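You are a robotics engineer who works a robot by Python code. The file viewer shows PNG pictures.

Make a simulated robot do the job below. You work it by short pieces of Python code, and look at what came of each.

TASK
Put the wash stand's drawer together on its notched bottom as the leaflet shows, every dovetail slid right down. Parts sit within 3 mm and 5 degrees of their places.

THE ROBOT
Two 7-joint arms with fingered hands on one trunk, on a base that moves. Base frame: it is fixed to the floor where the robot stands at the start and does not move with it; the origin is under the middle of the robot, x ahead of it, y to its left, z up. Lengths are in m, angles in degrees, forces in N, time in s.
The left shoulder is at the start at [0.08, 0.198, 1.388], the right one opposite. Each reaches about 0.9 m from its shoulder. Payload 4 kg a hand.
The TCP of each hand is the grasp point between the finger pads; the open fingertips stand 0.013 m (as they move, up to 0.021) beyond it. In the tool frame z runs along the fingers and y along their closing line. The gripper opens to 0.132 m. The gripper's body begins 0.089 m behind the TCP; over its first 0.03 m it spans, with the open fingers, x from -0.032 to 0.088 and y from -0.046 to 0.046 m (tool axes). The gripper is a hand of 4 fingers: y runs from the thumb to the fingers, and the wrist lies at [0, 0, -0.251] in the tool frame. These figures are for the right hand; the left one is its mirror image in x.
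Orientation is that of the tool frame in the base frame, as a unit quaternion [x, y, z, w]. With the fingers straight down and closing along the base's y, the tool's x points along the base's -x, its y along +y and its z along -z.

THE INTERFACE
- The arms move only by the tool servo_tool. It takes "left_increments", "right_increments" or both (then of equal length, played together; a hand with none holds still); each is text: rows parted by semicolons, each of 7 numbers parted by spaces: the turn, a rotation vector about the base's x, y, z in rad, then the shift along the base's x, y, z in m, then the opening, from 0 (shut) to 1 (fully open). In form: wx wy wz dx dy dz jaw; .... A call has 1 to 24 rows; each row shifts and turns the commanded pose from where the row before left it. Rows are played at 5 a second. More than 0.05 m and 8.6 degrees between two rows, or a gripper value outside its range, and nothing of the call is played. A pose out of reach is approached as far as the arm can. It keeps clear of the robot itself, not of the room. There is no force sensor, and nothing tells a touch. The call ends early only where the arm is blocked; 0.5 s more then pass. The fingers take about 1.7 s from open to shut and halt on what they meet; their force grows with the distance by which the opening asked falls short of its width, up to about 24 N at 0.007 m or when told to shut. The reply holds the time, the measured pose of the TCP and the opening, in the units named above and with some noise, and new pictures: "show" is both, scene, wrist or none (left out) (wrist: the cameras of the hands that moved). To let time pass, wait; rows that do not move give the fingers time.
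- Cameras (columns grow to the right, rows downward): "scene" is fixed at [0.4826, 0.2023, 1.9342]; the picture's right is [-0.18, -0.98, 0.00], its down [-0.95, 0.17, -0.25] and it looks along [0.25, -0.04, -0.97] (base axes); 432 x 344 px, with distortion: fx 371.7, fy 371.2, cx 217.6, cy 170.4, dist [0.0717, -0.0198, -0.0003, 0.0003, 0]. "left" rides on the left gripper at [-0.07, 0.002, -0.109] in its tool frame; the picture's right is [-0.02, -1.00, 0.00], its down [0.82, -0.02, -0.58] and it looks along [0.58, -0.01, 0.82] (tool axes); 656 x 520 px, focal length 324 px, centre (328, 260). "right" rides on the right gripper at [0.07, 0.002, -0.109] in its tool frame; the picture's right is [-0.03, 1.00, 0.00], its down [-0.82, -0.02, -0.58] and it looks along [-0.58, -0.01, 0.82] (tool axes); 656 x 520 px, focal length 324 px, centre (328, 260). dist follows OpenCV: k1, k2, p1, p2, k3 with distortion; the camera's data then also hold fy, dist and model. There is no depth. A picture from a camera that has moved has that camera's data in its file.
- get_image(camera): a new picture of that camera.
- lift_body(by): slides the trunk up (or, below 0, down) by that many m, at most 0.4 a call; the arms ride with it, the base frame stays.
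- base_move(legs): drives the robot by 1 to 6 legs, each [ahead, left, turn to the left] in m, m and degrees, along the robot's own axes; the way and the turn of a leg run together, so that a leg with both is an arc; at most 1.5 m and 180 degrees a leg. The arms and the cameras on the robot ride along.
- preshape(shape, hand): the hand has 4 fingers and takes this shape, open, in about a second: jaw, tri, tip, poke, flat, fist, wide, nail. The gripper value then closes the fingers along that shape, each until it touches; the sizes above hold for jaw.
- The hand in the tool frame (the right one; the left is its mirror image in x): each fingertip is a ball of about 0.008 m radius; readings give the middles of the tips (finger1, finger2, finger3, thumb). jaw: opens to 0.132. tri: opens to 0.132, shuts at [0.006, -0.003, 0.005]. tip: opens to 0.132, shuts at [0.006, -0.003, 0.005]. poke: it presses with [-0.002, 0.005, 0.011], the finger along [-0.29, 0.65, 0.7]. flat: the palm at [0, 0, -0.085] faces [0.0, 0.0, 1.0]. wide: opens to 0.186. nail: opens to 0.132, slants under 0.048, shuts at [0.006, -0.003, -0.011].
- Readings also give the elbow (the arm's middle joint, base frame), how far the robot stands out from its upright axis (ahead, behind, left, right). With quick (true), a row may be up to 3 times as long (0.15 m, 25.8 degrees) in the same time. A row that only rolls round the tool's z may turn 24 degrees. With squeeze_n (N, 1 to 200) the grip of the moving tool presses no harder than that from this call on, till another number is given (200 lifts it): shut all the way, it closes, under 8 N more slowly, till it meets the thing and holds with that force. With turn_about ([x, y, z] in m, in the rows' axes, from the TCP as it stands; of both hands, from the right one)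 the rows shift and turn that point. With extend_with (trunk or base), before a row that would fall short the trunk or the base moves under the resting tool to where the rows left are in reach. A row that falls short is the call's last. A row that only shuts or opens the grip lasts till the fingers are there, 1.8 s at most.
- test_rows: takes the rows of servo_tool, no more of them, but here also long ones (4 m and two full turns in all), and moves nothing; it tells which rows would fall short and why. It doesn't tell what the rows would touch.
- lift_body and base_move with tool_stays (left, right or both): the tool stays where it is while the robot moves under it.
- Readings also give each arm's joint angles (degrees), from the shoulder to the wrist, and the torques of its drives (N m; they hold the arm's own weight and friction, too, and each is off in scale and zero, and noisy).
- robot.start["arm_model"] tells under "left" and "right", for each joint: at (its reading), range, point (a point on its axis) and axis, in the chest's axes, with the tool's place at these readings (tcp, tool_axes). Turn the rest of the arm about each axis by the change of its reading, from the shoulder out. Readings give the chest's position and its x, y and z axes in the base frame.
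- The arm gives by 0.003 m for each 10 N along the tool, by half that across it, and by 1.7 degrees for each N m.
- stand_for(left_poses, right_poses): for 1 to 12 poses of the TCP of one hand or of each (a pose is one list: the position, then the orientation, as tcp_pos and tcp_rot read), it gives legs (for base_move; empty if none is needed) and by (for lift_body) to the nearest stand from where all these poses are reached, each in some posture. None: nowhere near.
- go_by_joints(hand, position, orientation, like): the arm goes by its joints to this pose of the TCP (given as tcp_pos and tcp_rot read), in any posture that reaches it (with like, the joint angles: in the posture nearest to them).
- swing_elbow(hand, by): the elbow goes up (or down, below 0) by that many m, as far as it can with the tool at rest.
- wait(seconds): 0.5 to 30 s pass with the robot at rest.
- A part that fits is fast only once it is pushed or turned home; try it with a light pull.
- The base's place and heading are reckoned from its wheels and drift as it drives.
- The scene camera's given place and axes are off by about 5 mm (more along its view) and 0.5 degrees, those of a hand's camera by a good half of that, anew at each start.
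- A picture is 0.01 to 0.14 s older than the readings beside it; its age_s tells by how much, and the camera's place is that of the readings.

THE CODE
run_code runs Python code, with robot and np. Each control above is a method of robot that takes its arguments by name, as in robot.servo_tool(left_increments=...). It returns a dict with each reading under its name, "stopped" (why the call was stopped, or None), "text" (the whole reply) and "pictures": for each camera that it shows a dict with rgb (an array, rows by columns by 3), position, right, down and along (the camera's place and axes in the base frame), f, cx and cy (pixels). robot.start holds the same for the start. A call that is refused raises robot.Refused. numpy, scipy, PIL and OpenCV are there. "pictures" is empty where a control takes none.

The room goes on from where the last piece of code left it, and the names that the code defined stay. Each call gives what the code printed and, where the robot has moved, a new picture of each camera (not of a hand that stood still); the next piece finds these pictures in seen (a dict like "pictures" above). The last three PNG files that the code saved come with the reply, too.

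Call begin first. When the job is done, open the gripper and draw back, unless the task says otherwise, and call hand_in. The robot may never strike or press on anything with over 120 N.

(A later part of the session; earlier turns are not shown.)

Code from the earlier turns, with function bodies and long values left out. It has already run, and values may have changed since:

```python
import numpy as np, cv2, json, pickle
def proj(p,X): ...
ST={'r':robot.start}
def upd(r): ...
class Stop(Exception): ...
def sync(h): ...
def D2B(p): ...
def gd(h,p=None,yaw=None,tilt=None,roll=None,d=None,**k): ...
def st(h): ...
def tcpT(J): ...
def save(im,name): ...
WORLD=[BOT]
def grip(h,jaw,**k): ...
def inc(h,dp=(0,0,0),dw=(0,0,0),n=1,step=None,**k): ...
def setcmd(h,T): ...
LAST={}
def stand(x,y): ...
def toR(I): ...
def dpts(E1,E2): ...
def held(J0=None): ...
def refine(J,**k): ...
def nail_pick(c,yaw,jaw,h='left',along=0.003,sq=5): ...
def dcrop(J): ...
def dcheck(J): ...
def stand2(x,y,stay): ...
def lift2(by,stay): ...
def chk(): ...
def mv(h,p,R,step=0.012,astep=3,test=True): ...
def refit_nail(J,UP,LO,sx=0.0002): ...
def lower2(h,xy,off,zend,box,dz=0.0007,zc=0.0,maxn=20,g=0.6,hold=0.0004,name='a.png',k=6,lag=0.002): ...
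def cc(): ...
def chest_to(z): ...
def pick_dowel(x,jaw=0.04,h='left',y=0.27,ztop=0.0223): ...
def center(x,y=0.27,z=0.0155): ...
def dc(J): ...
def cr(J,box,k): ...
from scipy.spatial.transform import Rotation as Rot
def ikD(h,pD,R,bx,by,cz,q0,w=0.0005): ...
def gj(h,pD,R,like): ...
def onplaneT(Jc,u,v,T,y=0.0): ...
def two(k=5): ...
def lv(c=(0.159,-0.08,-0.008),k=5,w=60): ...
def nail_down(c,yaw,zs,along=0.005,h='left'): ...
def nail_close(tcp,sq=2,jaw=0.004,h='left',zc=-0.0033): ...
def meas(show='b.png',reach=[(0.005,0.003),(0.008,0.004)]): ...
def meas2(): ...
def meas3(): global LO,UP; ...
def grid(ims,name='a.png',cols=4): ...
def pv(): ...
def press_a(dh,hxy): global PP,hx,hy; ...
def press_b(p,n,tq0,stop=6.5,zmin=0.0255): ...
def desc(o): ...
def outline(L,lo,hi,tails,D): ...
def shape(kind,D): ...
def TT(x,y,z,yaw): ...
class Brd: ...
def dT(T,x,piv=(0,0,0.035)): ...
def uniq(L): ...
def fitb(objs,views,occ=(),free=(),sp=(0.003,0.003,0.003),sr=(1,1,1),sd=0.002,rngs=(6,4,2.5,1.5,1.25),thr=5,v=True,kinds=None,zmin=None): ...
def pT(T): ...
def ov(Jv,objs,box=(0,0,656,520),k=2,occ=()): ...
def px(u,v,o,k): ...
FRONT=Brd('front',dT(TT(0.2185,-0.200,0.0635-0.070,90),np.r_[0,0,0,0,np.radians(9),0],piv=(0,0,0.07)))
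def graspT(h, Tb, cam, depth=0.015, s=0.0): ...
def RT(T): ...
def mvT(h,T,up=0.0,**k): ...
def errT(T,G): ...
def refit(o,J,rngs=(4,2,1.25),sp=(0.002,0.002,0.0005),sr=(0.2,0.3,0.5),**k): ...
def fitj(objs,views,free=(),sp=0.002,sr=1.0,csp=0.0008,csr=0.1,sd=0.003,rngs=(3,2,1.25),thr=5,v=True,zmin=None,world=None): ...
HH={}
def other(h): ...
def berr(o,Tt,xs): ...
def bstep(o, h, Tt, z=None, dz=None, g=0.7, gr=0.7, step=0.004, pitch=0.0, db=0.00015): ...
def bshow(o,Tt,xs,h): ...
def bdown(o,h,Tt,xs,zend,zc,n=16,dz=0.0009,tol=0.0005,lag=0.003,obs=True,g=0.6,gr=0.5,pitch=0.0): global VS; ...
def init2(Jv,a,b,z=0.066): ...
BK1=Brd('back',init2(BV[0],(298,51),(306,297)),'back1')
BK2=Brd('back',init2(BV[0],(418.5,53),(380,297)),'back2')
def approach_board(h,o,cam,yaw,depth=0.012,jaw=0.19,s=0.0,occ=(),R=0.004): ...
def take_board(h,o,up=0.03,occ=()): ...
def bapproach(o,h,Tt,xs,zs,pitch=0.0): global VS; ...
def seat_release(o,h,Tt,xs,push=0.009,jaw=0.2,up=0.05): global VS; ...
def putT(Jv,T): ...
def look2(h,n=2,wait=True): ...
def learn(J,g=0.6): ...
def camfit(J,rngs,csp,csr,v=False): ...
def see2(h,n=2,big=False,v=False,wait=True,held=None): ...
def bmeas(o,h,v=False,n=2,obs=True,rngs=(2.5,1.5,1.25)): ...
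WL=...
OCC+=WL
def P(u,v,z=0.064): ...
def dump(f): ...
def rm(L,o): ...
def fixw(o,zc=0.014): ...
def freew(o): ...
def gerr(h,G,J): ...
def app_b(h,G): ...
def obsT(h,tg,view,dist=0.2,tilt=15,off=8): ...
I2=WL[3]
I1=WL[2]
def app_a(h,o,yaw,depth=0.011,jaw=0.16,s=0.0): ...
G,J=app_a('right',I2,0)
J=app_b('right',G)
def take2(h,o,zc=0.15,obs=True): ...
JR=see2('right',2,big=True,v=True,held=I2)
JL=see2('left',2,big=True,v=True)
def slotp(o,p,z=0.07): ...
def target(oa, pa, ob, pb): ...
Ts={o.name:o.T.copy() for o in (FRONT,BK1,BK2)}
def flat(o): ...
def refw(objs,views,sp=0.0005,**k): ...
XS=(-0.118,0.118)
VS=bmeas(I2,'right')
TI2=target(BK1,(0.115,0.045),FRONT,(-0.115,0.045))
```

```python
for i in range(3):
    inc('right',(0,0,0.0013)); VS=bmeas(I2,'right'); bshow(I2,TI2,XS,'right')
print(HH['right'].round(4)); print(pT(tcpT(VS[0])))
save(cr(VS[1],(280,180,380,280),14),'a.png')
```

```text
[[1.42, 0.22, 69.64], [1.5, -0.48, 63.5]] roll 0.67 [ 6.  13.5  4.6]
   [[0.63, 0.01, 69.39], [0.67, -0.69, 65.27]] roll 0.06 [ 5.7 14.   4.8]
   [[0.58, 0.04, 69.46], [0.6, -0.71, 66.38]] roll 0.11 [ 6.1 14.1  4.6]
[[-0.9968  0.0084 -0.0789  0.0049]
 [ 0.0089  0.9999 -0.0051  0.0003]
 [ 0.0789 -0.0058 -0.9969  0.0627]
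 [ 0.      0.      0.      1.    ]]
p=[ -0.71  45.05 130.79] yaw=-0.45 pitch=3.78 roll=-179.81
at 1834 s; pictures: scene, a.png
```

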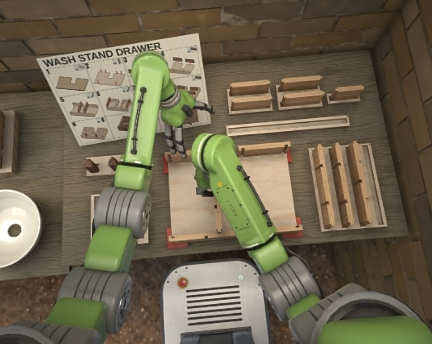

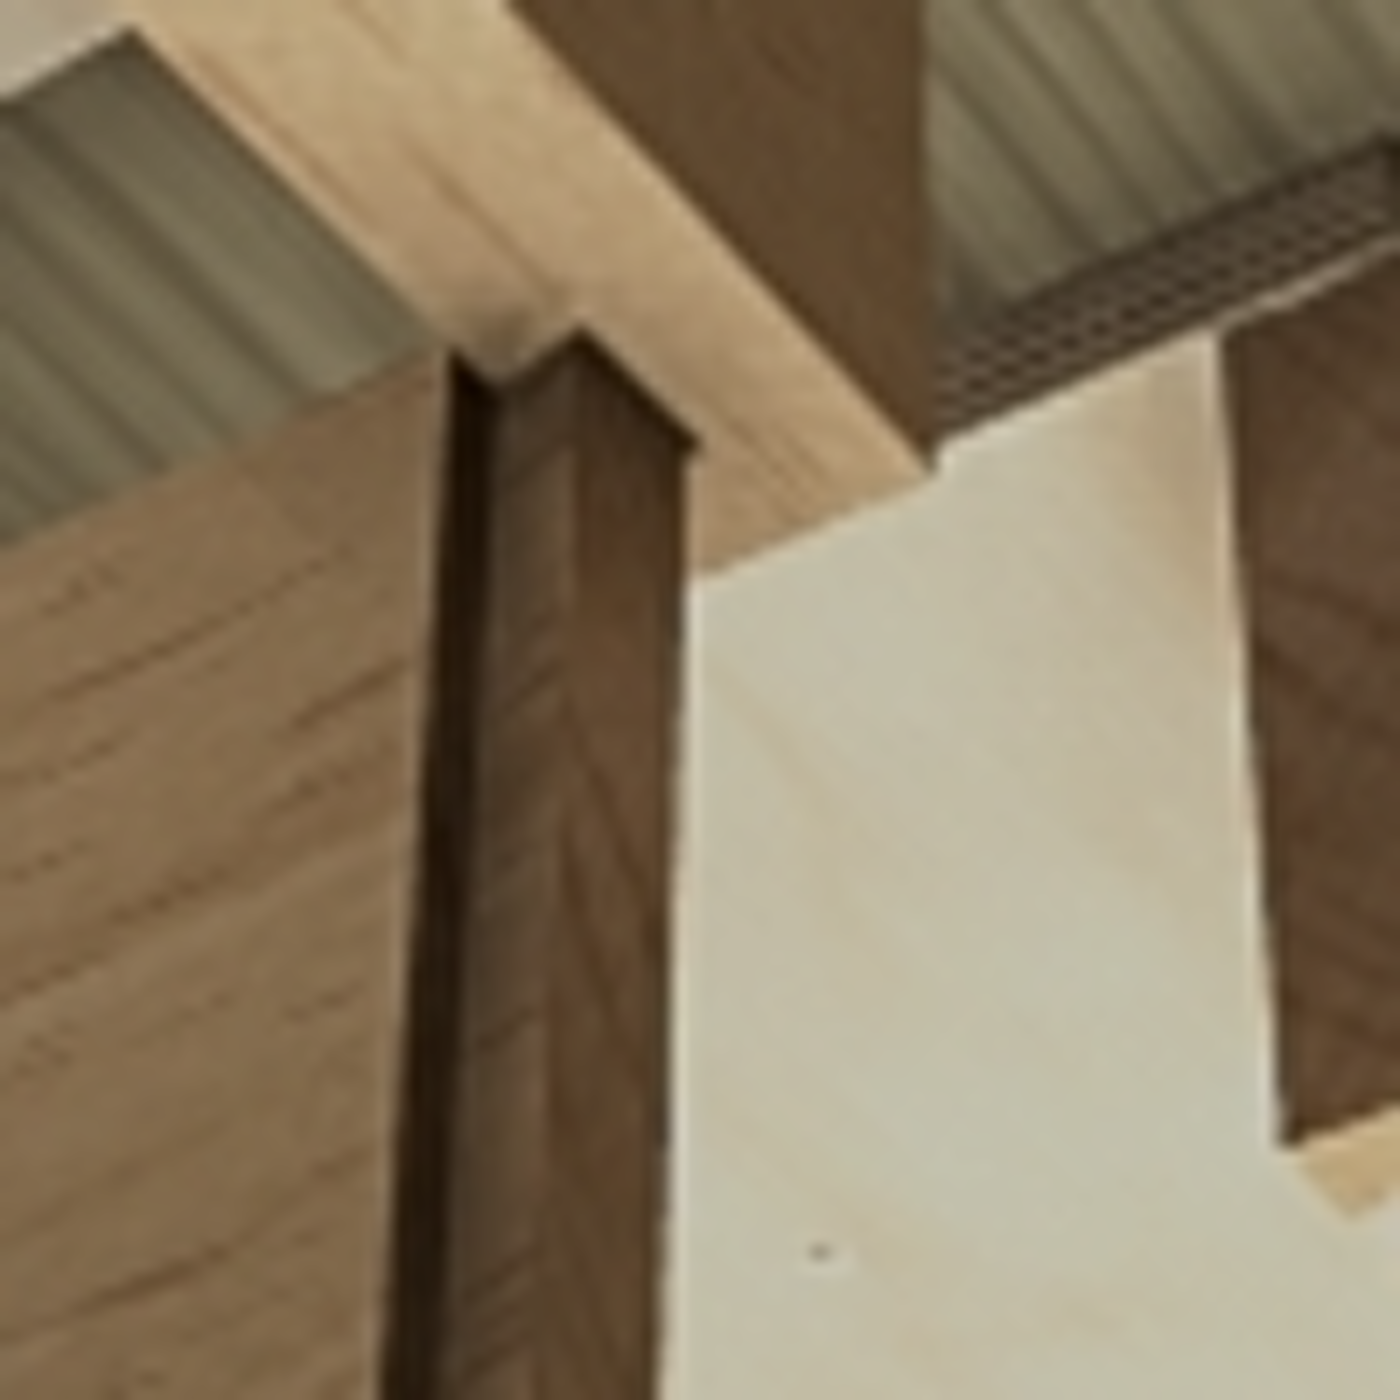

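```python
dump(inc); dump(setcmd); dump(mv); dump(bshow); dump(bapproach); dump(seat_release); dump(dT)
```

```text
inc: TD None 3 None 3 [] np .array dp float () @ ->dp TD None 3 None 3 [] np .array dw float () @ ->dw max n int np .ceil np .linalg .norm dp () step if_true 0.03 / () () int np .ceil np .linalg .norm dw () 0.12 / () () () ->n play h list dw, n / () list dp, n / () + JAW h [] + n * k () ok if_true Stop 'inc stopped' () Rot .from_rotvec dw () CMD h [] 1 [] * ->R CMD h [] 0 [] dp + R CMD h ->[] angs_from R ANG h [] () ANG h ->[]
setcmd: Rot .from_matrix TD None 3 None 3 [] T None 3 None 3 [] @ () ->R D2B T None 3 3 [] () R CMD h ->[] angs_from R ANG h [] () ANG h ->[]
mv: CMD h [] D2B p () ->p1 RDB R * ->R1 mkrows p0, R0 p1, R1 0 JAW h [] step, astep () ->rows test if_false robot .test_rows () h '_increments' + txt mkrows p0, R0 p1, R1 0 JAW h [] 0.05 10 () () () 'text' [] ->t t .startswith 'every row' () if_true print t .split '\n' () 0 [] () Stop 'test' () play h, rows () ok if_true Stop 'mv' () p1, R1 CMD h ->[] angs_from R1 ANG h [] () ANG h ->[]
bshow: berr o, Tt xs () print '  ' np .round E 1000 * 2 () .tolist () 'roll %.2f' roll % np .round ST 'r' [] h '_joint torques' + [] 1 4 1 () () E, roll return_value
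bapproach: bshow o, Tt xs, h () enumerate zs () for_iter i 0 bool(==) if_false 1.0 jump_forward 0.75 ->g bstep o, h Tt, z g, g pitch 0.006 ('z', 'g', 'gr', 'pitch', 'step') () bmeas o, h () ->VS bshow o, Tt xs, h () jump_backward
seat_release: inc h 0 0 push 4 ('n',) () bmeas o h () ->VS bshow o Tt, xs h () E None None 2 [] .max () 0.0012 bool(>) if_false print 'NOT DOWN' () inc h 0 0 push 3 ('n',) () grip h, jaw () inc h 0 0 up 0.008 ('step',) () see h 2 () ->Jo see other h () 2 () Jb ->VS fitj o VS () bshow o Tt, xs h () OCC for_iter o if_true jump_backward a jump_backward ->a OCC None None any o <code> WORLD () () if_true WORLD .append o () ->a
dT: T None 3 None 3 [] np .array piv () @ T None 3 3 [] + ->c Rot .from_rotvec x 3 6 () .as_matrix () .copy () ->N R, T None 3 None 3 [] @ N None 3 None 3 ->[] R, T None 3 3 [] c - @ c + x None 3 + N None 3 3 ->[] N return_value
at 1834 s; pictures: none, as the robot has not moved
```

```python
for i in range(4):
    inc('right',(0,0,0),(0,-np.radians(0.7),0)); VS=bmeas(I2,'right'); E,ro=bshow(I2,TI2,XS,'right'); print('      hand',pT(tcpT(VS[0])))
    if E[0,2]>0.0699: break
save(cr(VS[1],(280,180,380,280),14),'a.png')
```

```text
[[-3.25, -0.7, 62.66], [-3.07, 1.31, 71.44]] roll -0.22 [ 8.2 16.8  5.5]
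      hand p=[ -1.62  45.25 129.93] yaw=-0.88 pitch=3.67 roll=-179.80
   [[-2.97, -0.75, 62.53], [-2.78, 1.49, 71.44]] roll -0.31 [ 8.2 17.1  5.9]
      hand p=[ -1.3   45.24 129.98] yaw=-0.88 pitch=3.21 roll=-179.80
   [[-3.3, -0.76, 62.69], [-3.15, 1.57, 70.58]] roll -0.39 [ 8.1 17.6  6.4]
      hand p=[ -2.02  45.22 129.65] yaw=-0.86 pitch=2.39 roll=-179.85
   [[-2.74, -0.75, 63.54], [-2.63, 1.45, 70.39]] roll -0.38 [ 7.8 16.8  5. ]
      hand p=[ -1.79  45.19 129.91] yaw=-0.85 pitch=1.65 roll=-179.91
at 1838 s; pictures: scene, a.png
```

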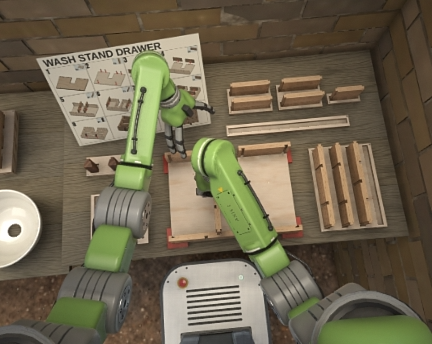

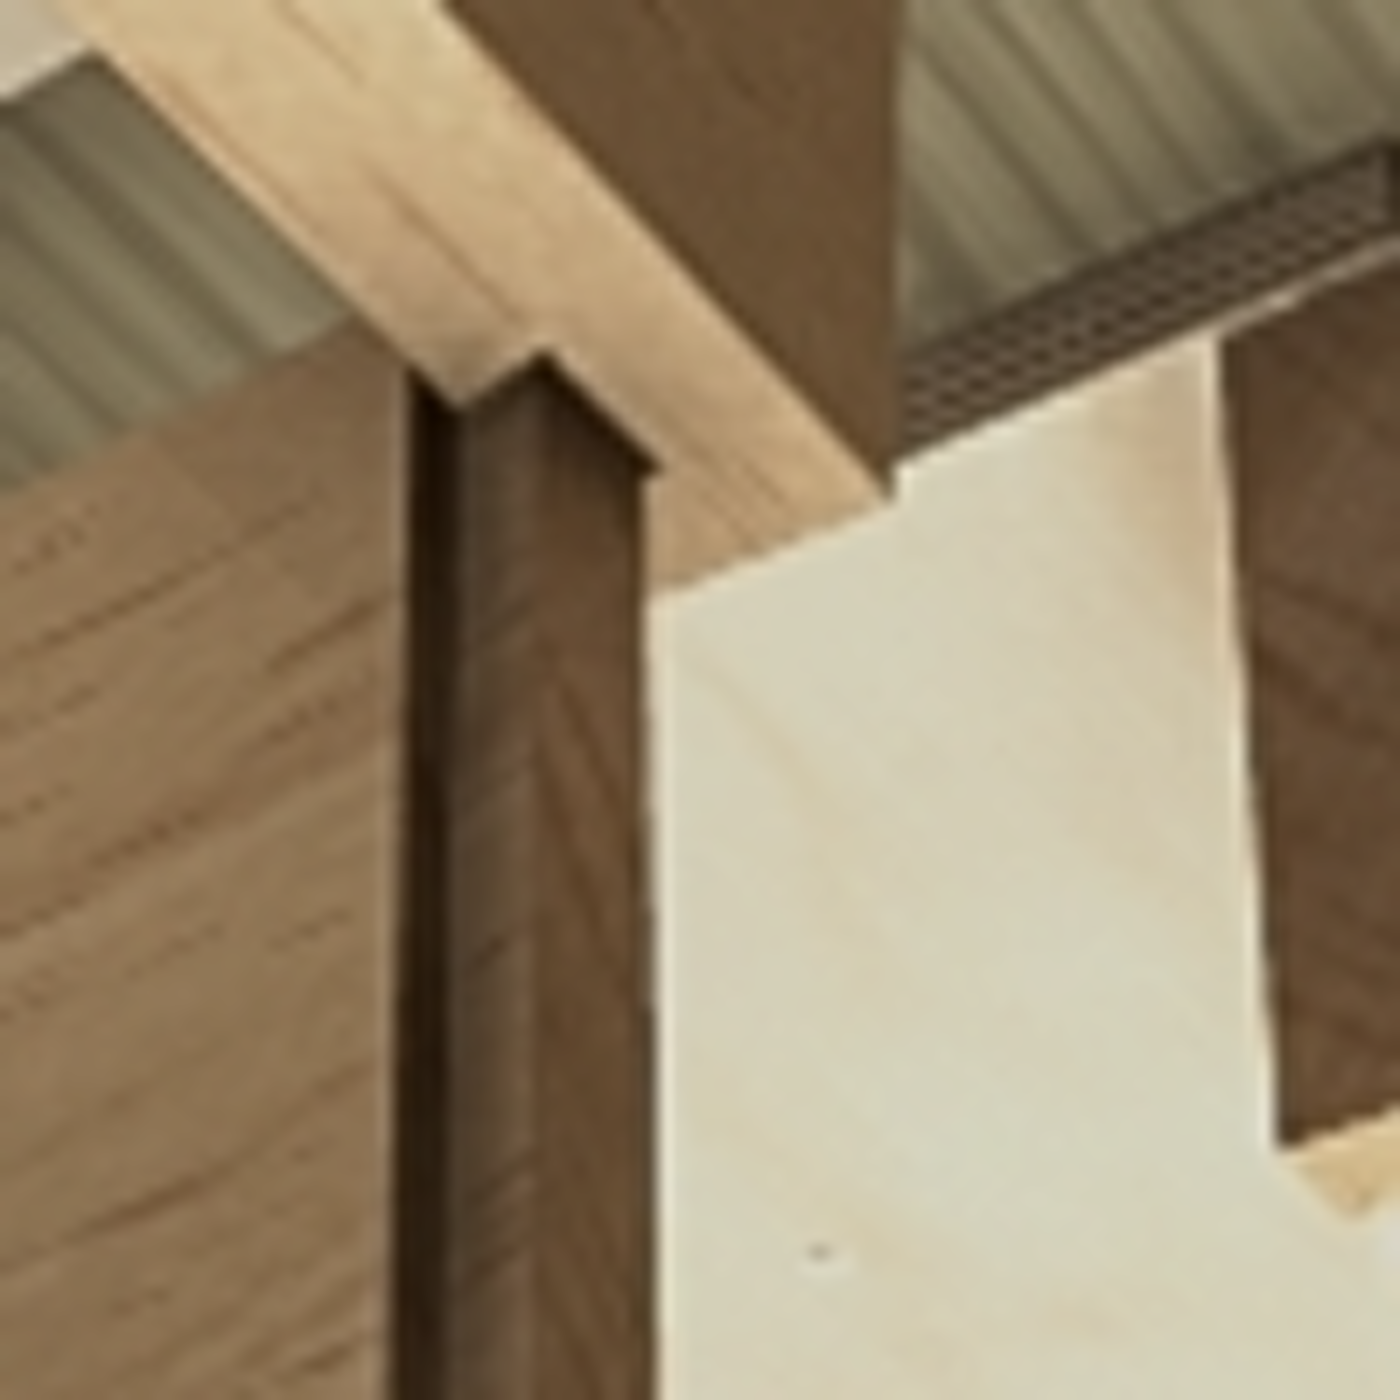

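```python
def M(o,h,Tt,xs,hand=True):
    global VS
    VS=bmeas(o,h); E,ro=berr(o,Tt,xs)
    Th=tcpT(VS[0]); tz=-Th[:3,2]
    print('  ',np.round(E*1000,2).tolist(),'roll %.2f'%ro,np.round(ST['r'][h+'_joint torques'][1:4],1),'hand lean(x,y)',np.round(np.degrees(tz[:2]),2))
    return E,ro
inc('right',(0.0022,0,0),n=2); M(I2,'right',TI2,XS)
inc('right',(0.0003,-0.0002,0),(0,0,np.radians(0.2))); M(I2,'right',TI2,XS)
```

```text
[[-0.1, -0.83, 65.68], [-0.04, 1.28, 70.21]] roll -0.48 [ 7.4 17.   6.3] hand lean(x,y) [ 1.51 -0.13]
   [[0.28, -0.47, 64.07], [0.36, 0.46, 70.14]] roll -0.39 [ 7.7 16.8  6.2] hand lean(x,y) [ 1.69 -0.12]
at 1840 s; pictures: scene, right
```

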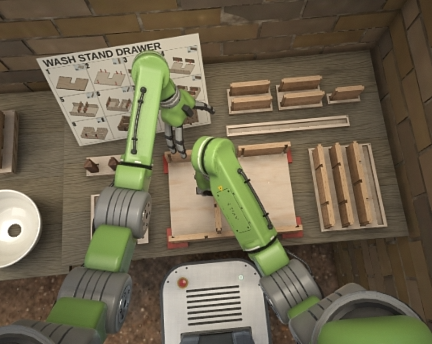

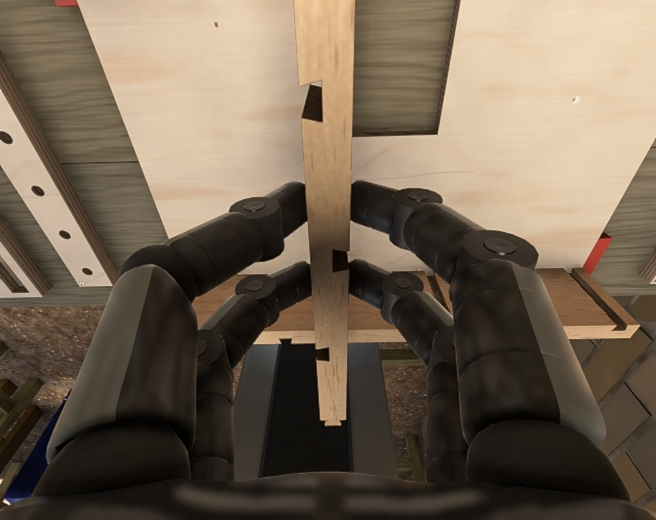

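```python
inc('right',(-0.0002,-0.00025,-0.0002),(0,0,np.radians(0.12))); E,ro=M(I2,'right',TI2,XS)
if E[1,2]>0.069 and abs(E[1,1]+0.0001)<0.0005:
    inc('right',(0,0,-0.0008),(0,-np.radians(0.3),0)); E,ro=M(I2,'right',TI2,XS)
```

```text
[[-0.21, -0.6, 64.08], [-0.13, 0.32, 70.08]] roll -0.28 [ 8.1 16.5  6. ] hand lean(x,y) [ 1.69 -0.1 ]
   [[-0.36, -0.62, 62.68], [-0.24, 0.31, 70.08]] roll -0.34 [ 7.3 16.2  6.4] hand lean(x,y) [ 1.52 -0.07]
at 1842 s; pictures: scene
```

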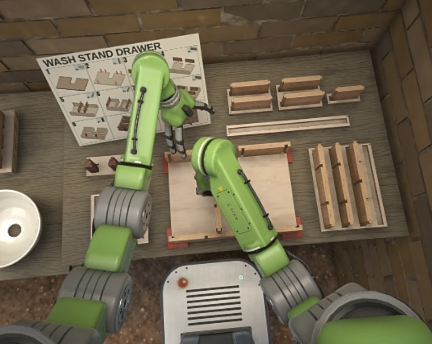

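```python
for i in range(5):
    inc('right',(0.0001,-0.00015,0),(0,0,np.radians(0.13))); E,ro=M(I2,'right',TI2,XS)
    if E[1,2]<0.0692 or E[1,1]<-0.0007: break
```

```text
[[-0.4, -0.62, 62.65], [-0.28, 0.31, 70.09]] roll -0.36 [ 7.5 16.4  6.2] hand lean(x,y) [ 1.51 -0.07]
   [[-0.26, -0.56, 62.98], [-0.15, 0.29, 70.08]] roll -0.35 [ 7.5 16.5  6.1] hand lean(x,y) [ 1.34 -0.02]
   [[-0.25, -0.57, 62.98], [-0.14, 0.28, 70.07]] roll -0.36 [ 7.8 16.8  6.2] hand lean(x,y) [ 1.33 -0.02]
   [[-0.23, -0.58, 63.0], [-0.12, 0.28, 70.06]] roll -0.36 [ 7.6 16.8  6.2] hand lean(x,y) [ 1.33 -0.02]
   [[0.46, -0.34, 65.11], [0.48, -0.82, 68.25]] roll -0.72 [ 7.4 16.9  6. ] hand lean(x,y) [ 0.98 -0.05]
at 1846 s; pictures: scene
```

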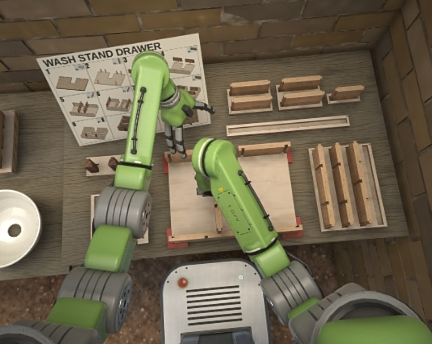

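```python
print(HH['right'].round(4))
H0=np.array([[-1,-0.0075,0.0058,0.0001],[-0.0075,0.9999,0.0075,-0.0004],[-0.0059,0.0075,-1,0.0628],[0,0,0,1.]]); H0[:3,:3]=Rot.from_matrix(H0[:3,:3]).as_matrix()
def hstep(o,h,Tt,H0,dz,g=0.6,gr=0.6,db=0.0003,dbr=0.3):
    Th=tcpT(LAST[h]); G=Tt@np.linalg.inv(H0)
    Bh=Th@H0                      # where the board would hang unloaded
    e,w=errT(Bh,Tt)
    e=np.where(np.abs(e)>db,e*g,0); e[2]=0
    w=np.where(np.abs(np.degrees(w))>dbr,w*gr,0)
    N=dT(Bh,np.r_[e,w],piv=(0,0,0)); Tn=N@np.linalg.inv(H0)
    d=Tn[:3,3]-Th[:3,3]; d[2]=dz
    inc(h,d,w,step=0.004)
def slide(o,h,Tt,xs,H0,dzs,lag=0.003,zend=0.0006):
    E,ro=berr(o,Tt,xs); zc=E[:,2].mean()
    for dz in dzs:
        z=E[:,2].mean()
        if z<zend: break
        d=min(dz,z+0.0005); zc=min(zc,z+0.001)-d
        hstep(o,h,Tt,H0,-d); E,ro=M(o,h,Tt,xs)
        if E[:,2].mean()-zc>lag: print('LAG'); break
        if abs(E[0,2]-E[1,2])>0.006: print('PITCH'); break
    return E
E=slide(I2,'right',TI2,XS,H0,[0.0015,0.002,0.002,0.003,0.004,0.004])
```

```text
[[-1.     -0.0063 -0.0038  0.0005]
 [-0.0064  0.9999  0.0118 -0.0009]
 [ 0.0037  0.0118 -0.9999  0.0628]
 [ 0.      0.      0.      1.    ]]
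   [[0.64, -0.39, 64.94], [0.64, -0.67, 65.01]] roll -0.08 [ 7.5 17.3  6.6] hand lean(x,y) [0.43 0.27]
   [[0.7, -0.17, 63.07], [0.7, -0.69, 62.05]] roll 0.17 [ 7.8 17.1  6.8] hand lean(x,y) [0.09 0.33]
   [[0.75, -0.16, 61.71], [0.76, -0.74, 59.86]] roll 0.07 [ 7.6 17.   6.6] hand lean(x,y) [-0.22  0.36]
   [[0.64, -0.34, 58.82], [0.65, -0.72, 56.39]] roll 0.91 [ 8.6 17.3  6.3] hand lean(x,y) [-0.25  0.46]
   [[0.58, -0.29, 54.88], [0.59, -0.67, 52.36]] roll 0.80 [ 8.3 16.8  6.2] hand lean(x,y) [-0.27  0.46]
   [[0.53, -0.44, 50.53], [0.54, -0.67, 48.33]] roll 1.09 [ 8.2 17.2  6.1] hand lean(x,y) [-0.24  0.5 ]
at 1853 s; pictures: scene, right
```

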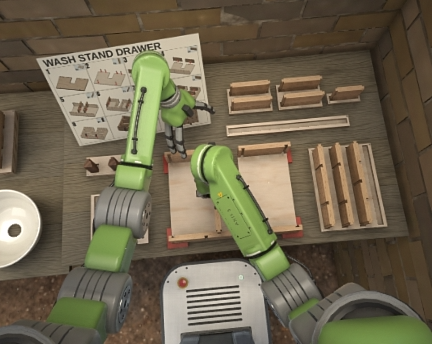

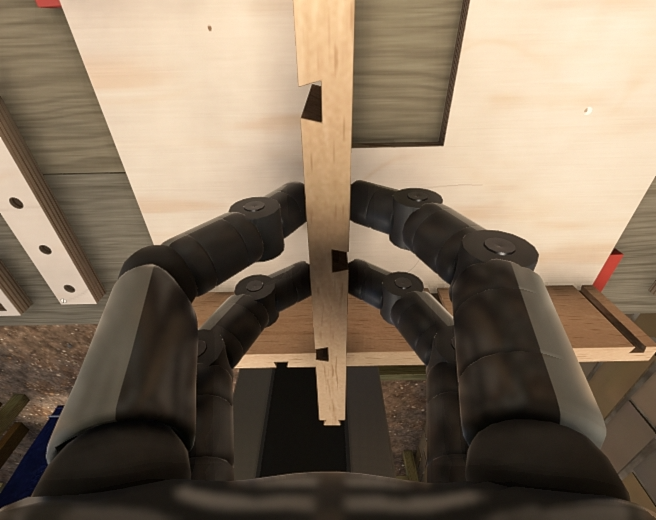

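```python
def upright(H):
    # keep the yaw in hand and the point between the pads, drop roll and pitch
    a=np.arctan2(H[1,0],H[0,0]); R=Rot.from_euler('z',a).as_matrix()@np.diag([1,-1,-1.])
    pb=(np.linalg.inv(H)@np.r_[0,0,0.005,1])[:3]
    N=np.eye(4); N[:3,:3]=R; N[:3,3]=np.r_[0,0,0.005]-R@pb
    return N
H0=upright(HH['right']); print(HH['right'].round(4)); print(H0.round(4))
E=slide(I2,'right',TI2,XS,H0,[0.003,0.004,0.005,0.005,0.006])
```

```text
[[-1.     -0.0036 -0.0052  0.0007]
 [-0.0035  0.9999 -0.0103  0.0006]
 [ 0.0052 -0.0102 -0.9999  0.0629]
 [ 0.      0.      0.      1.    ]]
[[-1.     -0.0035  0.      0.0004]
 [-0.0035  1.      0.     -0.    ]
 [ 0.      0.     -1.      0.063 ]
 [ 0.      0.      0.      1.    ]]
   [[0.67, -0.32, 48.34], [0.69, -0.7, 45.19]] roll 0.83 [ 7.6 16.3  6.1] hand lean(x,y) [-0.19  0.07]
   [[0.6, -0.34, 43.93], [0.61, -0.56, 41.34]] roll 0.77 [ 8.1 16.6  6.2] hand lean(x,y) [-0.14  0.11]
   [[0.55, -0.36, 38.77], [0.55, -0.55, 37.4]] roll 0.70 [ 8.2 16.6  6.4] hand lean(x,y) [-0.09  0.09]
   [[0.64, -0.21, 33.65], [0.65, -0.35, 32.27]] roll 0.41 [ 8.  16.3  6.2] hand lean(x,y) [-0.09  0.03]
   [[0.68, -0.21, 27.89], [0.69, -0.49, 25.29]] roll 0.36 [ 7.2 16.2  6.3] hand lean(x,y) [-0.15  0.04]
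at 1859 s; pictures: scene, right
```

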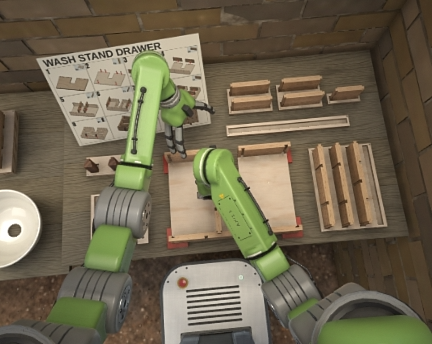

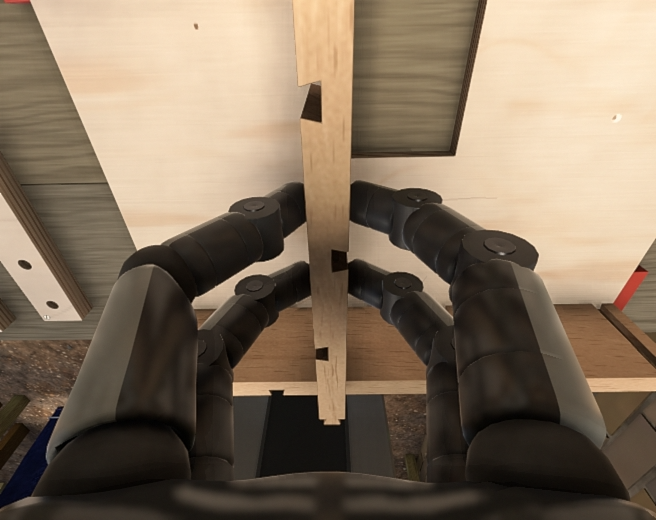

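```python
E=slide(I2,'right',TI2,XS,H0,[0.005,0.005,0.005,0.005,0.004,0.003,0.002,0.002])
save(ov(VS[1],[I2,BK1,BK2,FRONT],k=2),'a.png')
```

```text
[[0.71, -0.16, 21.96], [0.72, -0.41, 20.26]] roll 0.33 [ 8.  17.   6.7] hand lean(x,y) [-0.1   0.05]
   [[0.96, -0.27, 18.32], [0.97, -0.33, 16.13]] roll 0.41 [ 8.2 16.1  6.3] hand lean(x,y) [-0.14  0.05]
   [[0.95, -0.19, 13.16], [0.96, -0.35, 11.36]] roll 0.43 [ 7.9 16.2  6. ] hand lean(x,y) [-0.11  0.11]
   [[0.85, -0.02, 7.6], [0.86, -0.3, 6.07]] roll 0.19 [ 7.3 15.7  6.8] hand lean(x,y) [-0.1   0.06]
   [[0.97, -0.06, 3.23], [0.97, -0.35, 1.36]] roll 0.33 [ 7.9 16.6  6.4] hand lean(x,y) [-0.1   0.08]
   [[0.07, -0.08, 0.22], [0.07, -0.26, 0.08]] roll 0.22 [ 5.5 14.2  5.3] hand lean(x,y) [-0.09  0.02]
at 1866 s; pictures: scene, right, a.png
```

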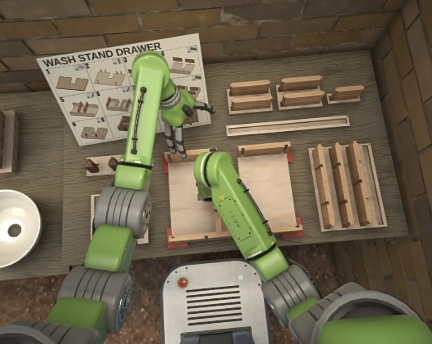

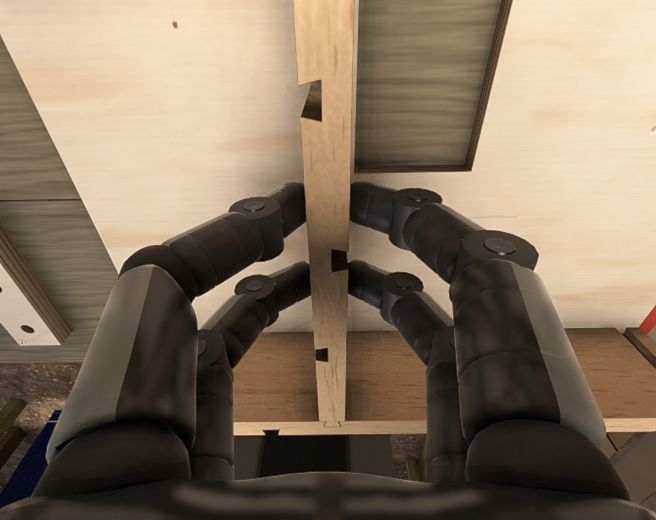

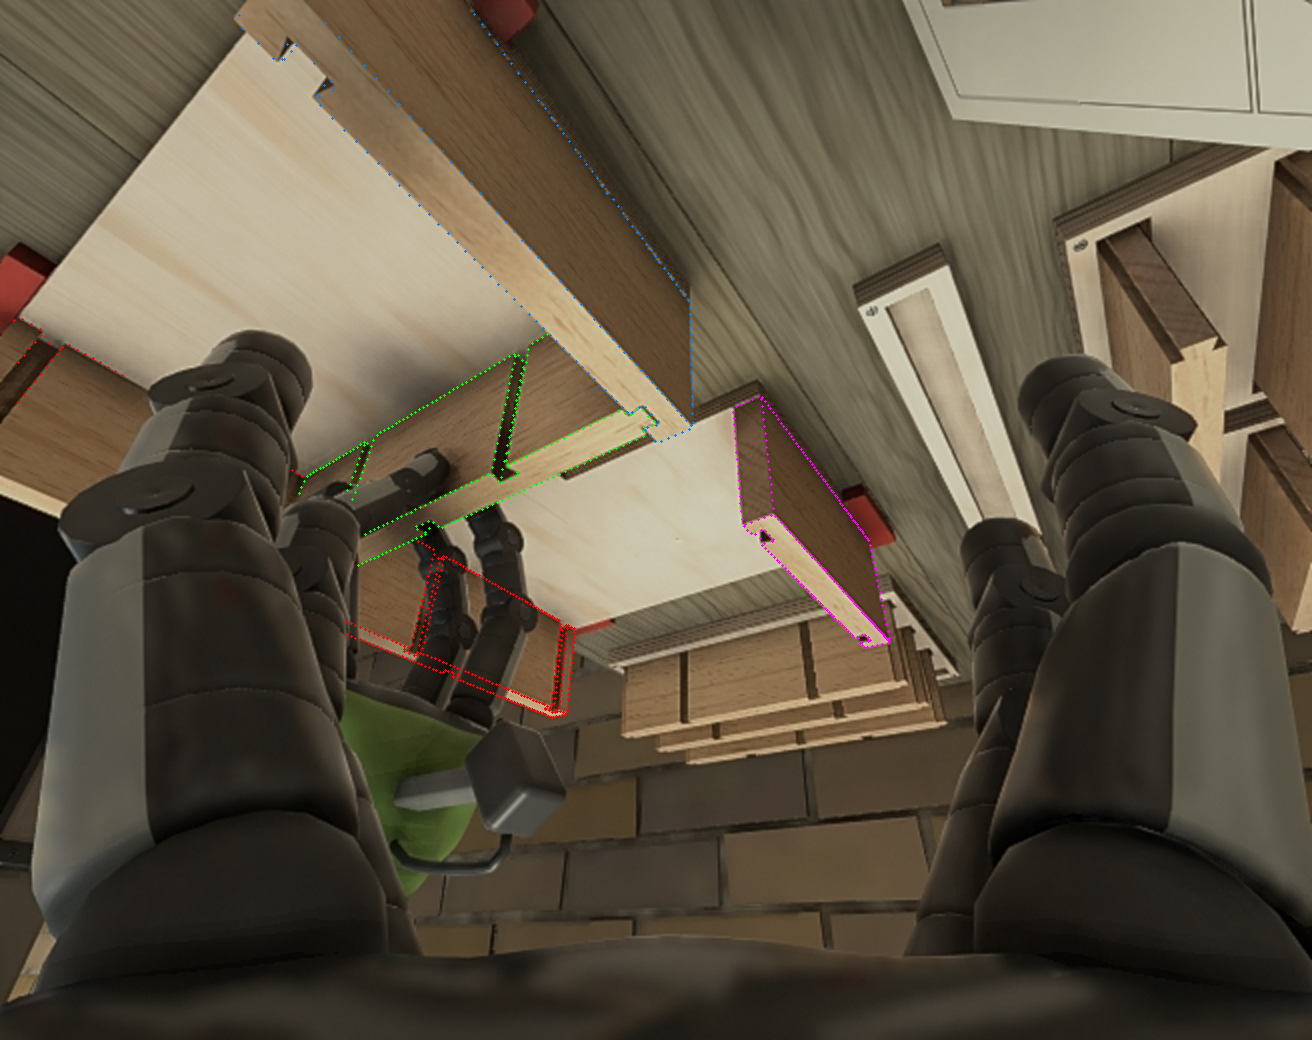

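```python
def release(o,h,Tt,xs,push=0.003,jaw=0.17,up=0.06):
    inc(h,(0,0,-push),n=2); E,ro=M(o,h,Tt,xs)
    inc(h,(0,0,push),n=2)
    if E[:,2].max()>0.0012: raise Stop('NOT DOWN')
    grip(h,jaw); inc(h,(0,0,0.025),step=0.006); inc(h,(0,0,up-0.025),step=0.012)
    rm(OCC,o); rm(WORLD,o); WORLD.append(o); flat(o)
    global VS
    VS=[see2(h,2),see2(other(h),2,wait=False)]
    fitj([o],VS,sp=0.001,sr=0.4,rngs=(2.5,1.5,1.25)); print(np.round(berr(o,Tt,xs)[0]*1000,2).tolist()); flat(o)
release(I2,'right',TI2,XS)
refw([BK1,BK2,FRONT,I2],VS)
save(cr(VS[0],(250,280,420,400),9),'a.png')
```

```text
[[0.07, -0.05, 0.18], [0.07, -0.25, 0.17]] roll 0.21 [ 5.4 12.3  4.5] hand lean(x,y) [-0.11  0.02]
  fit n=2046 inl=1843 med=0.14 [(0, 0, 161), (0, -1, 269), (1, 0, 232), (1, -1, 1384)] cam [[-0.1, 0.1, 0.0], [-0.0, 0.1, -0.1]]
   inner2 p=[-0.61 44.95  0.01] yaw=179.93 pitch=0.04 roll=0.25 sd [0.12 0.07 0.14] [0.09 0.07 0.04]
[[-0.04, -0.14, 0.1], [-0.04, -0.44, -0.07]]
  fit n=2062 inl=1859 med=0.14 [(0, 2, 126), (0, 3, 154), (0, -1, 145), (1, 0, 155), (1, 1, 181), (1, 2, 257), (1, 3, 233), (1, -1, 811)] cam [[-0.0, -0.1, -0.0], [-0.1, 0.1, -0.1]]
   back1 p=[121.89 108.98   0.  ] yaw=-90.01 pitch=-0.00 roll=0.00 sd [0.13 0.11 0.01] [0.   0.   0.05]
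   back2 p=[ 122.6  -109.32    0.  ] yaw=-89.99 pitch=-0.00 roll=0.00 sd [0.1  0.23 0.01] [0.   0.   0.06]
   front p=[-122.96    0.33   -0.  ] yaw=90.16 pitch=-0.00 roll=0.00 sd [0.12 0.09 0.01] [0.   0.   0.05]
   inner2 p=[-0.68 45.18 -0.  ] yaw=179.97 pitch=-0.00 roll=0.00 sd [0.12 0.07 0.01] [0.   0.   0.04]
at 1873 s; pictures: scene, right, a.png
```

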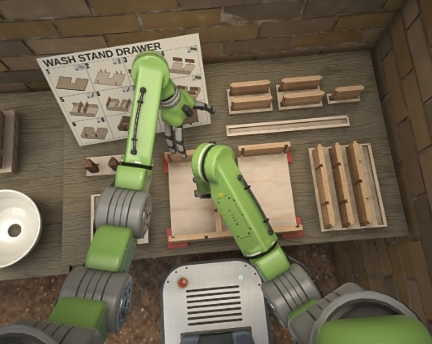

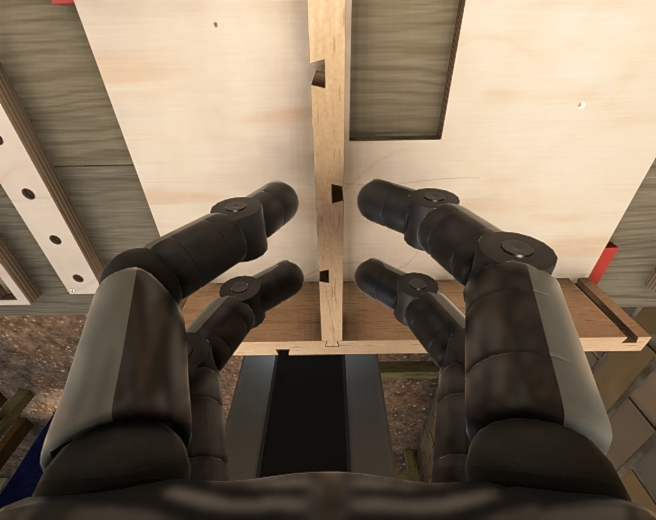

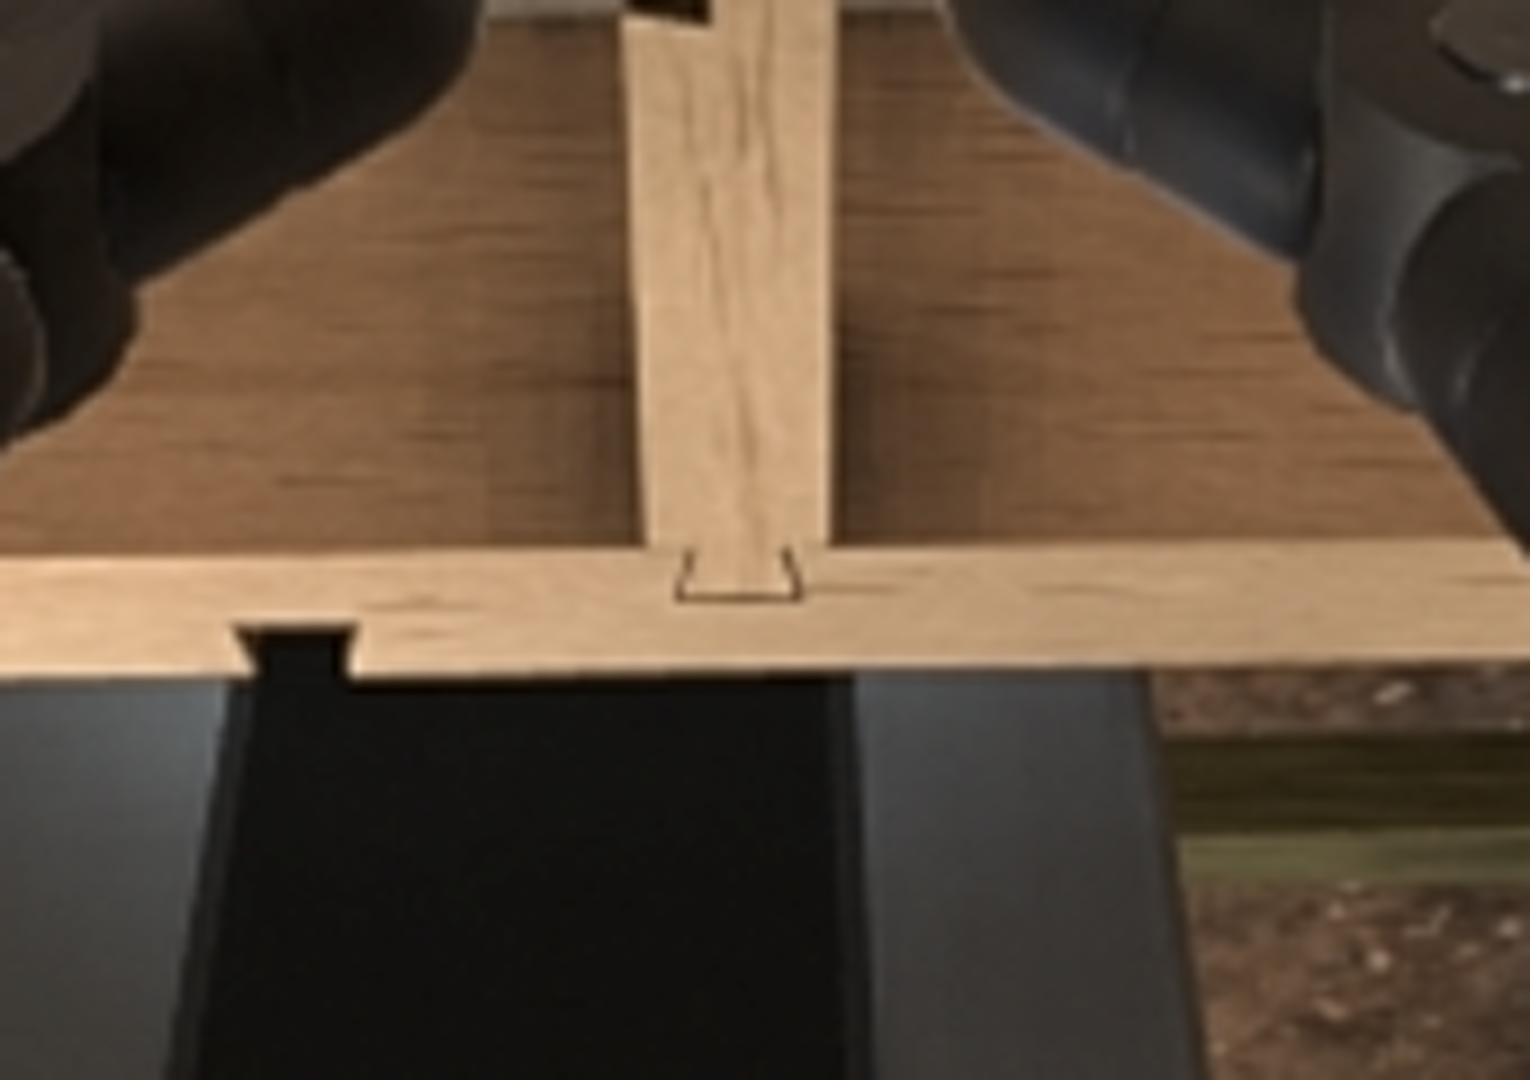

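```python
sync('left'); sync('right')
gd('right',(0.0,0.02,0.14),yaw=180,tilt=0,roll=0)
gd('left',(0.15,0.2,0.155))
stand(-0.405,-0.11); sync('left'); sync('right')
p,yw,tl=obsT('left',(0.115,-0.045,0.075),-125,dist=0.235,tilt=20,off=6)
gd('left',p,yaw=yw,tilt=tl,step=0.02); st('left')
gd('right',(0.0,-0.33,0.13),yaw=180,tilt=0,roll=0,step=0.025); st('right')
JL=see2('left',2,big=True,v=True); JR=see2('right',2,big=True,v=True)
save(ov(JR,WL[:3],k=2),'a.png')
```

```text
base at [-0.408  -0.1103] [0.2691, 0.0601, -4.8] None
left t=1878.5 D=[160.2  17.7 150.4] ang=[-304.9   20.    -0.1] err=[0.5 2.3 0.6] w=132.0 q=[-1.0, 23.1, 36.8, 43.4, 80.2, -150.6, -146.8] el=[-0.1   0.09  0.35]
right t=1880.0 D=[   0.2 -329.7  129.6] ang=[179.8   0.1   0. ] err=[ 0.2  0.3 -0.4] w=22.6 q=[5.1, -43.8, 82.4, 67.7, 130.2, 134.4, -144.1] el=[-0.31 -0.31  0.33]
  cam left 1323 1221 0.16 [ 0. -0.  0.] [-0. -0. -0.]
  cam right 373 355 0.18 [-0. -0. -0.] [ 0.  0. -0.]
at 1881 s; pictures: scene, right, left, a.png
```

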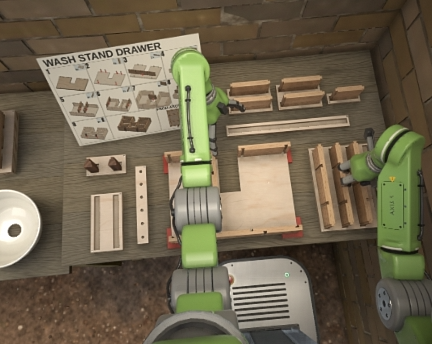

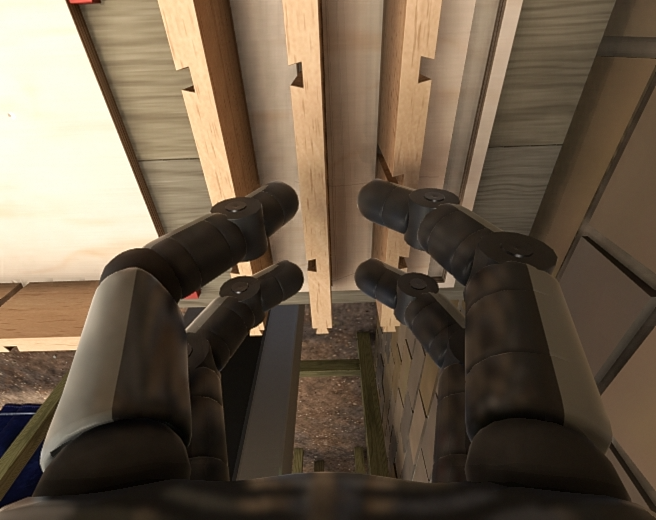

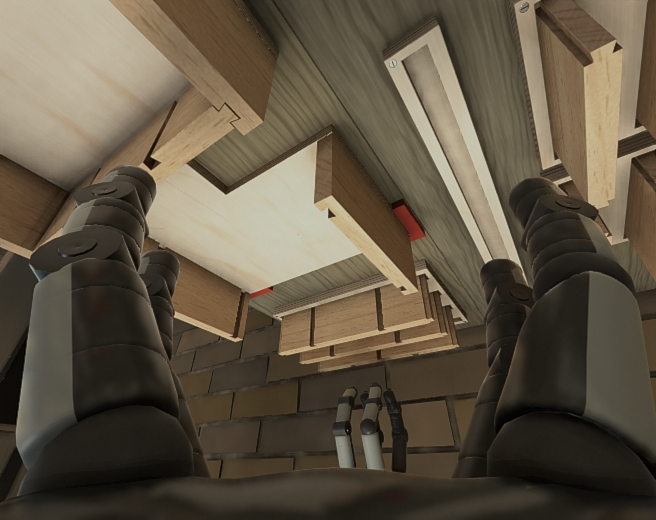

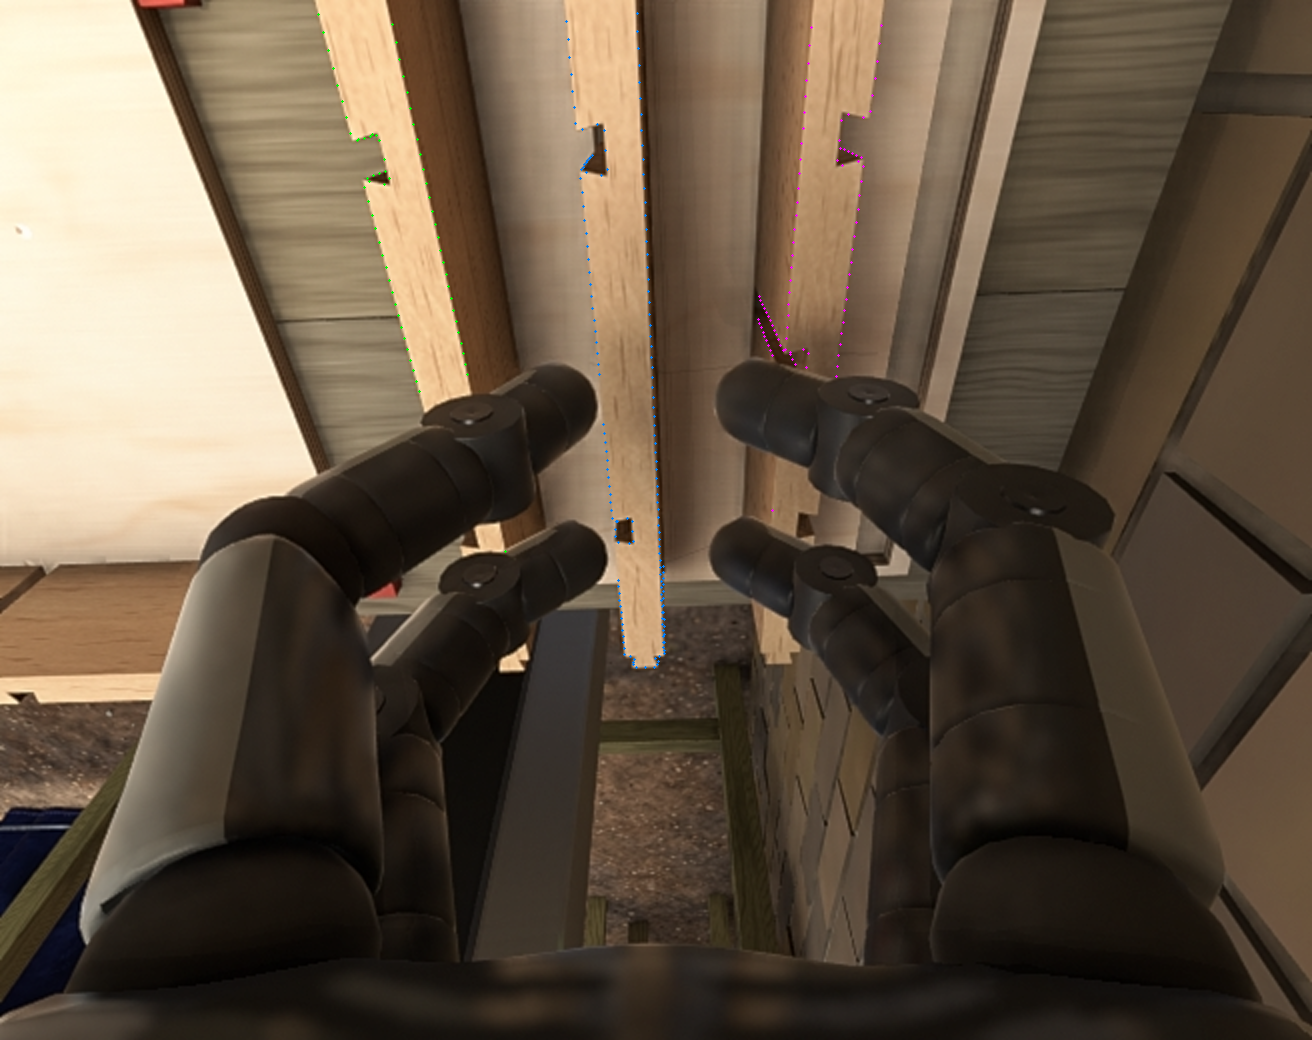

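```python
G,J=app_a('right',I1,180)
J=app_b('right',G)
save(ov(J,WL[:3],k=2),'a.png')
```

```text
STOPPED stopped in row 2 (right hand): the arm was blocked (arm near the robot's body); the commanded pose is now the measured one
t: 1882.1
left_tcp_pos: [0.8478, 0.1294, 0.9826]
left_tcp_rot: [-0.411, 0.895, -0.072, -0.158]
left_width: 0.132
left_shape: jaw
left_fingertips: [[-0.0176, 0.0735, 0.0064], [0.0178, 0.0742, 0.0056], [0.0177, -0.0743, 0.0064], [-0.0192, -0.0742, 0.0048]]
left_joint angles: [-1.0, 22.9, 39.0, 42.0, 81.8, -152.3, -145.0]
left_joint torques: [0.07, 17.38, 10.73, 6.59, 0.39, 0.24, 0.03]
left_elbow: [0
Traceback (most recent call last):
  File "code234", line 1, in <module>
    G,J=app_a('right',I1,180)
        ~~~~~^^^^^^^^^^^^^^^^
  File "code214", line 9, in app_a
    gd(h,(G[0,3],G[1,3],G[2,3]+0.06),yaw,0,0,step=0.025,astep=7,jaw=jaw)
    ~~^^^^^^^^^^^^^^^^^^^^^^^^^^^^^^^^^^^^^^^^^^^^^^^^^^^^^^^^^^^^^^^^^^
Stop: move failed
at 1882 s; pictures: scene
```

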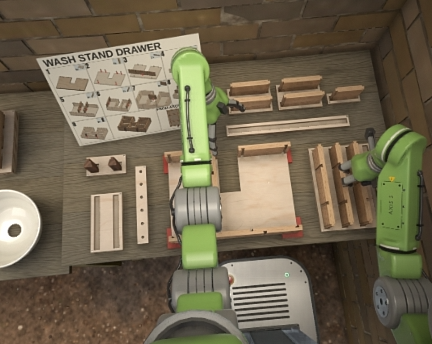

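```python
sync('right'); st('right')
upd(robot.swing_elbow(hand='right',by=-0.03)); sync('right'); st('right')
```

```text
right t=1882.1 D=[  -0.2 -331.2  130.7] ang=[179.9   0.1  -0.1] err=[0. 0. 0.] w=22.3 q=[5.2, -42.4, 80.6, 70.5, 126.7, 139.0, -147.5] el=[-0.3  -0.31  0.32]
right t=1883.0 D=[   0.  -331.5  130.6] ang=[179.9   0.1  -0.1] err=[0. 0. 0.] w=22.3 q=[5.2, -38.5, 75.1, 76.7, 119.2, 148.6, -155.0] el=[-0.3  -0.31  0.3 ]
at 1883 s; pictures: scene
```

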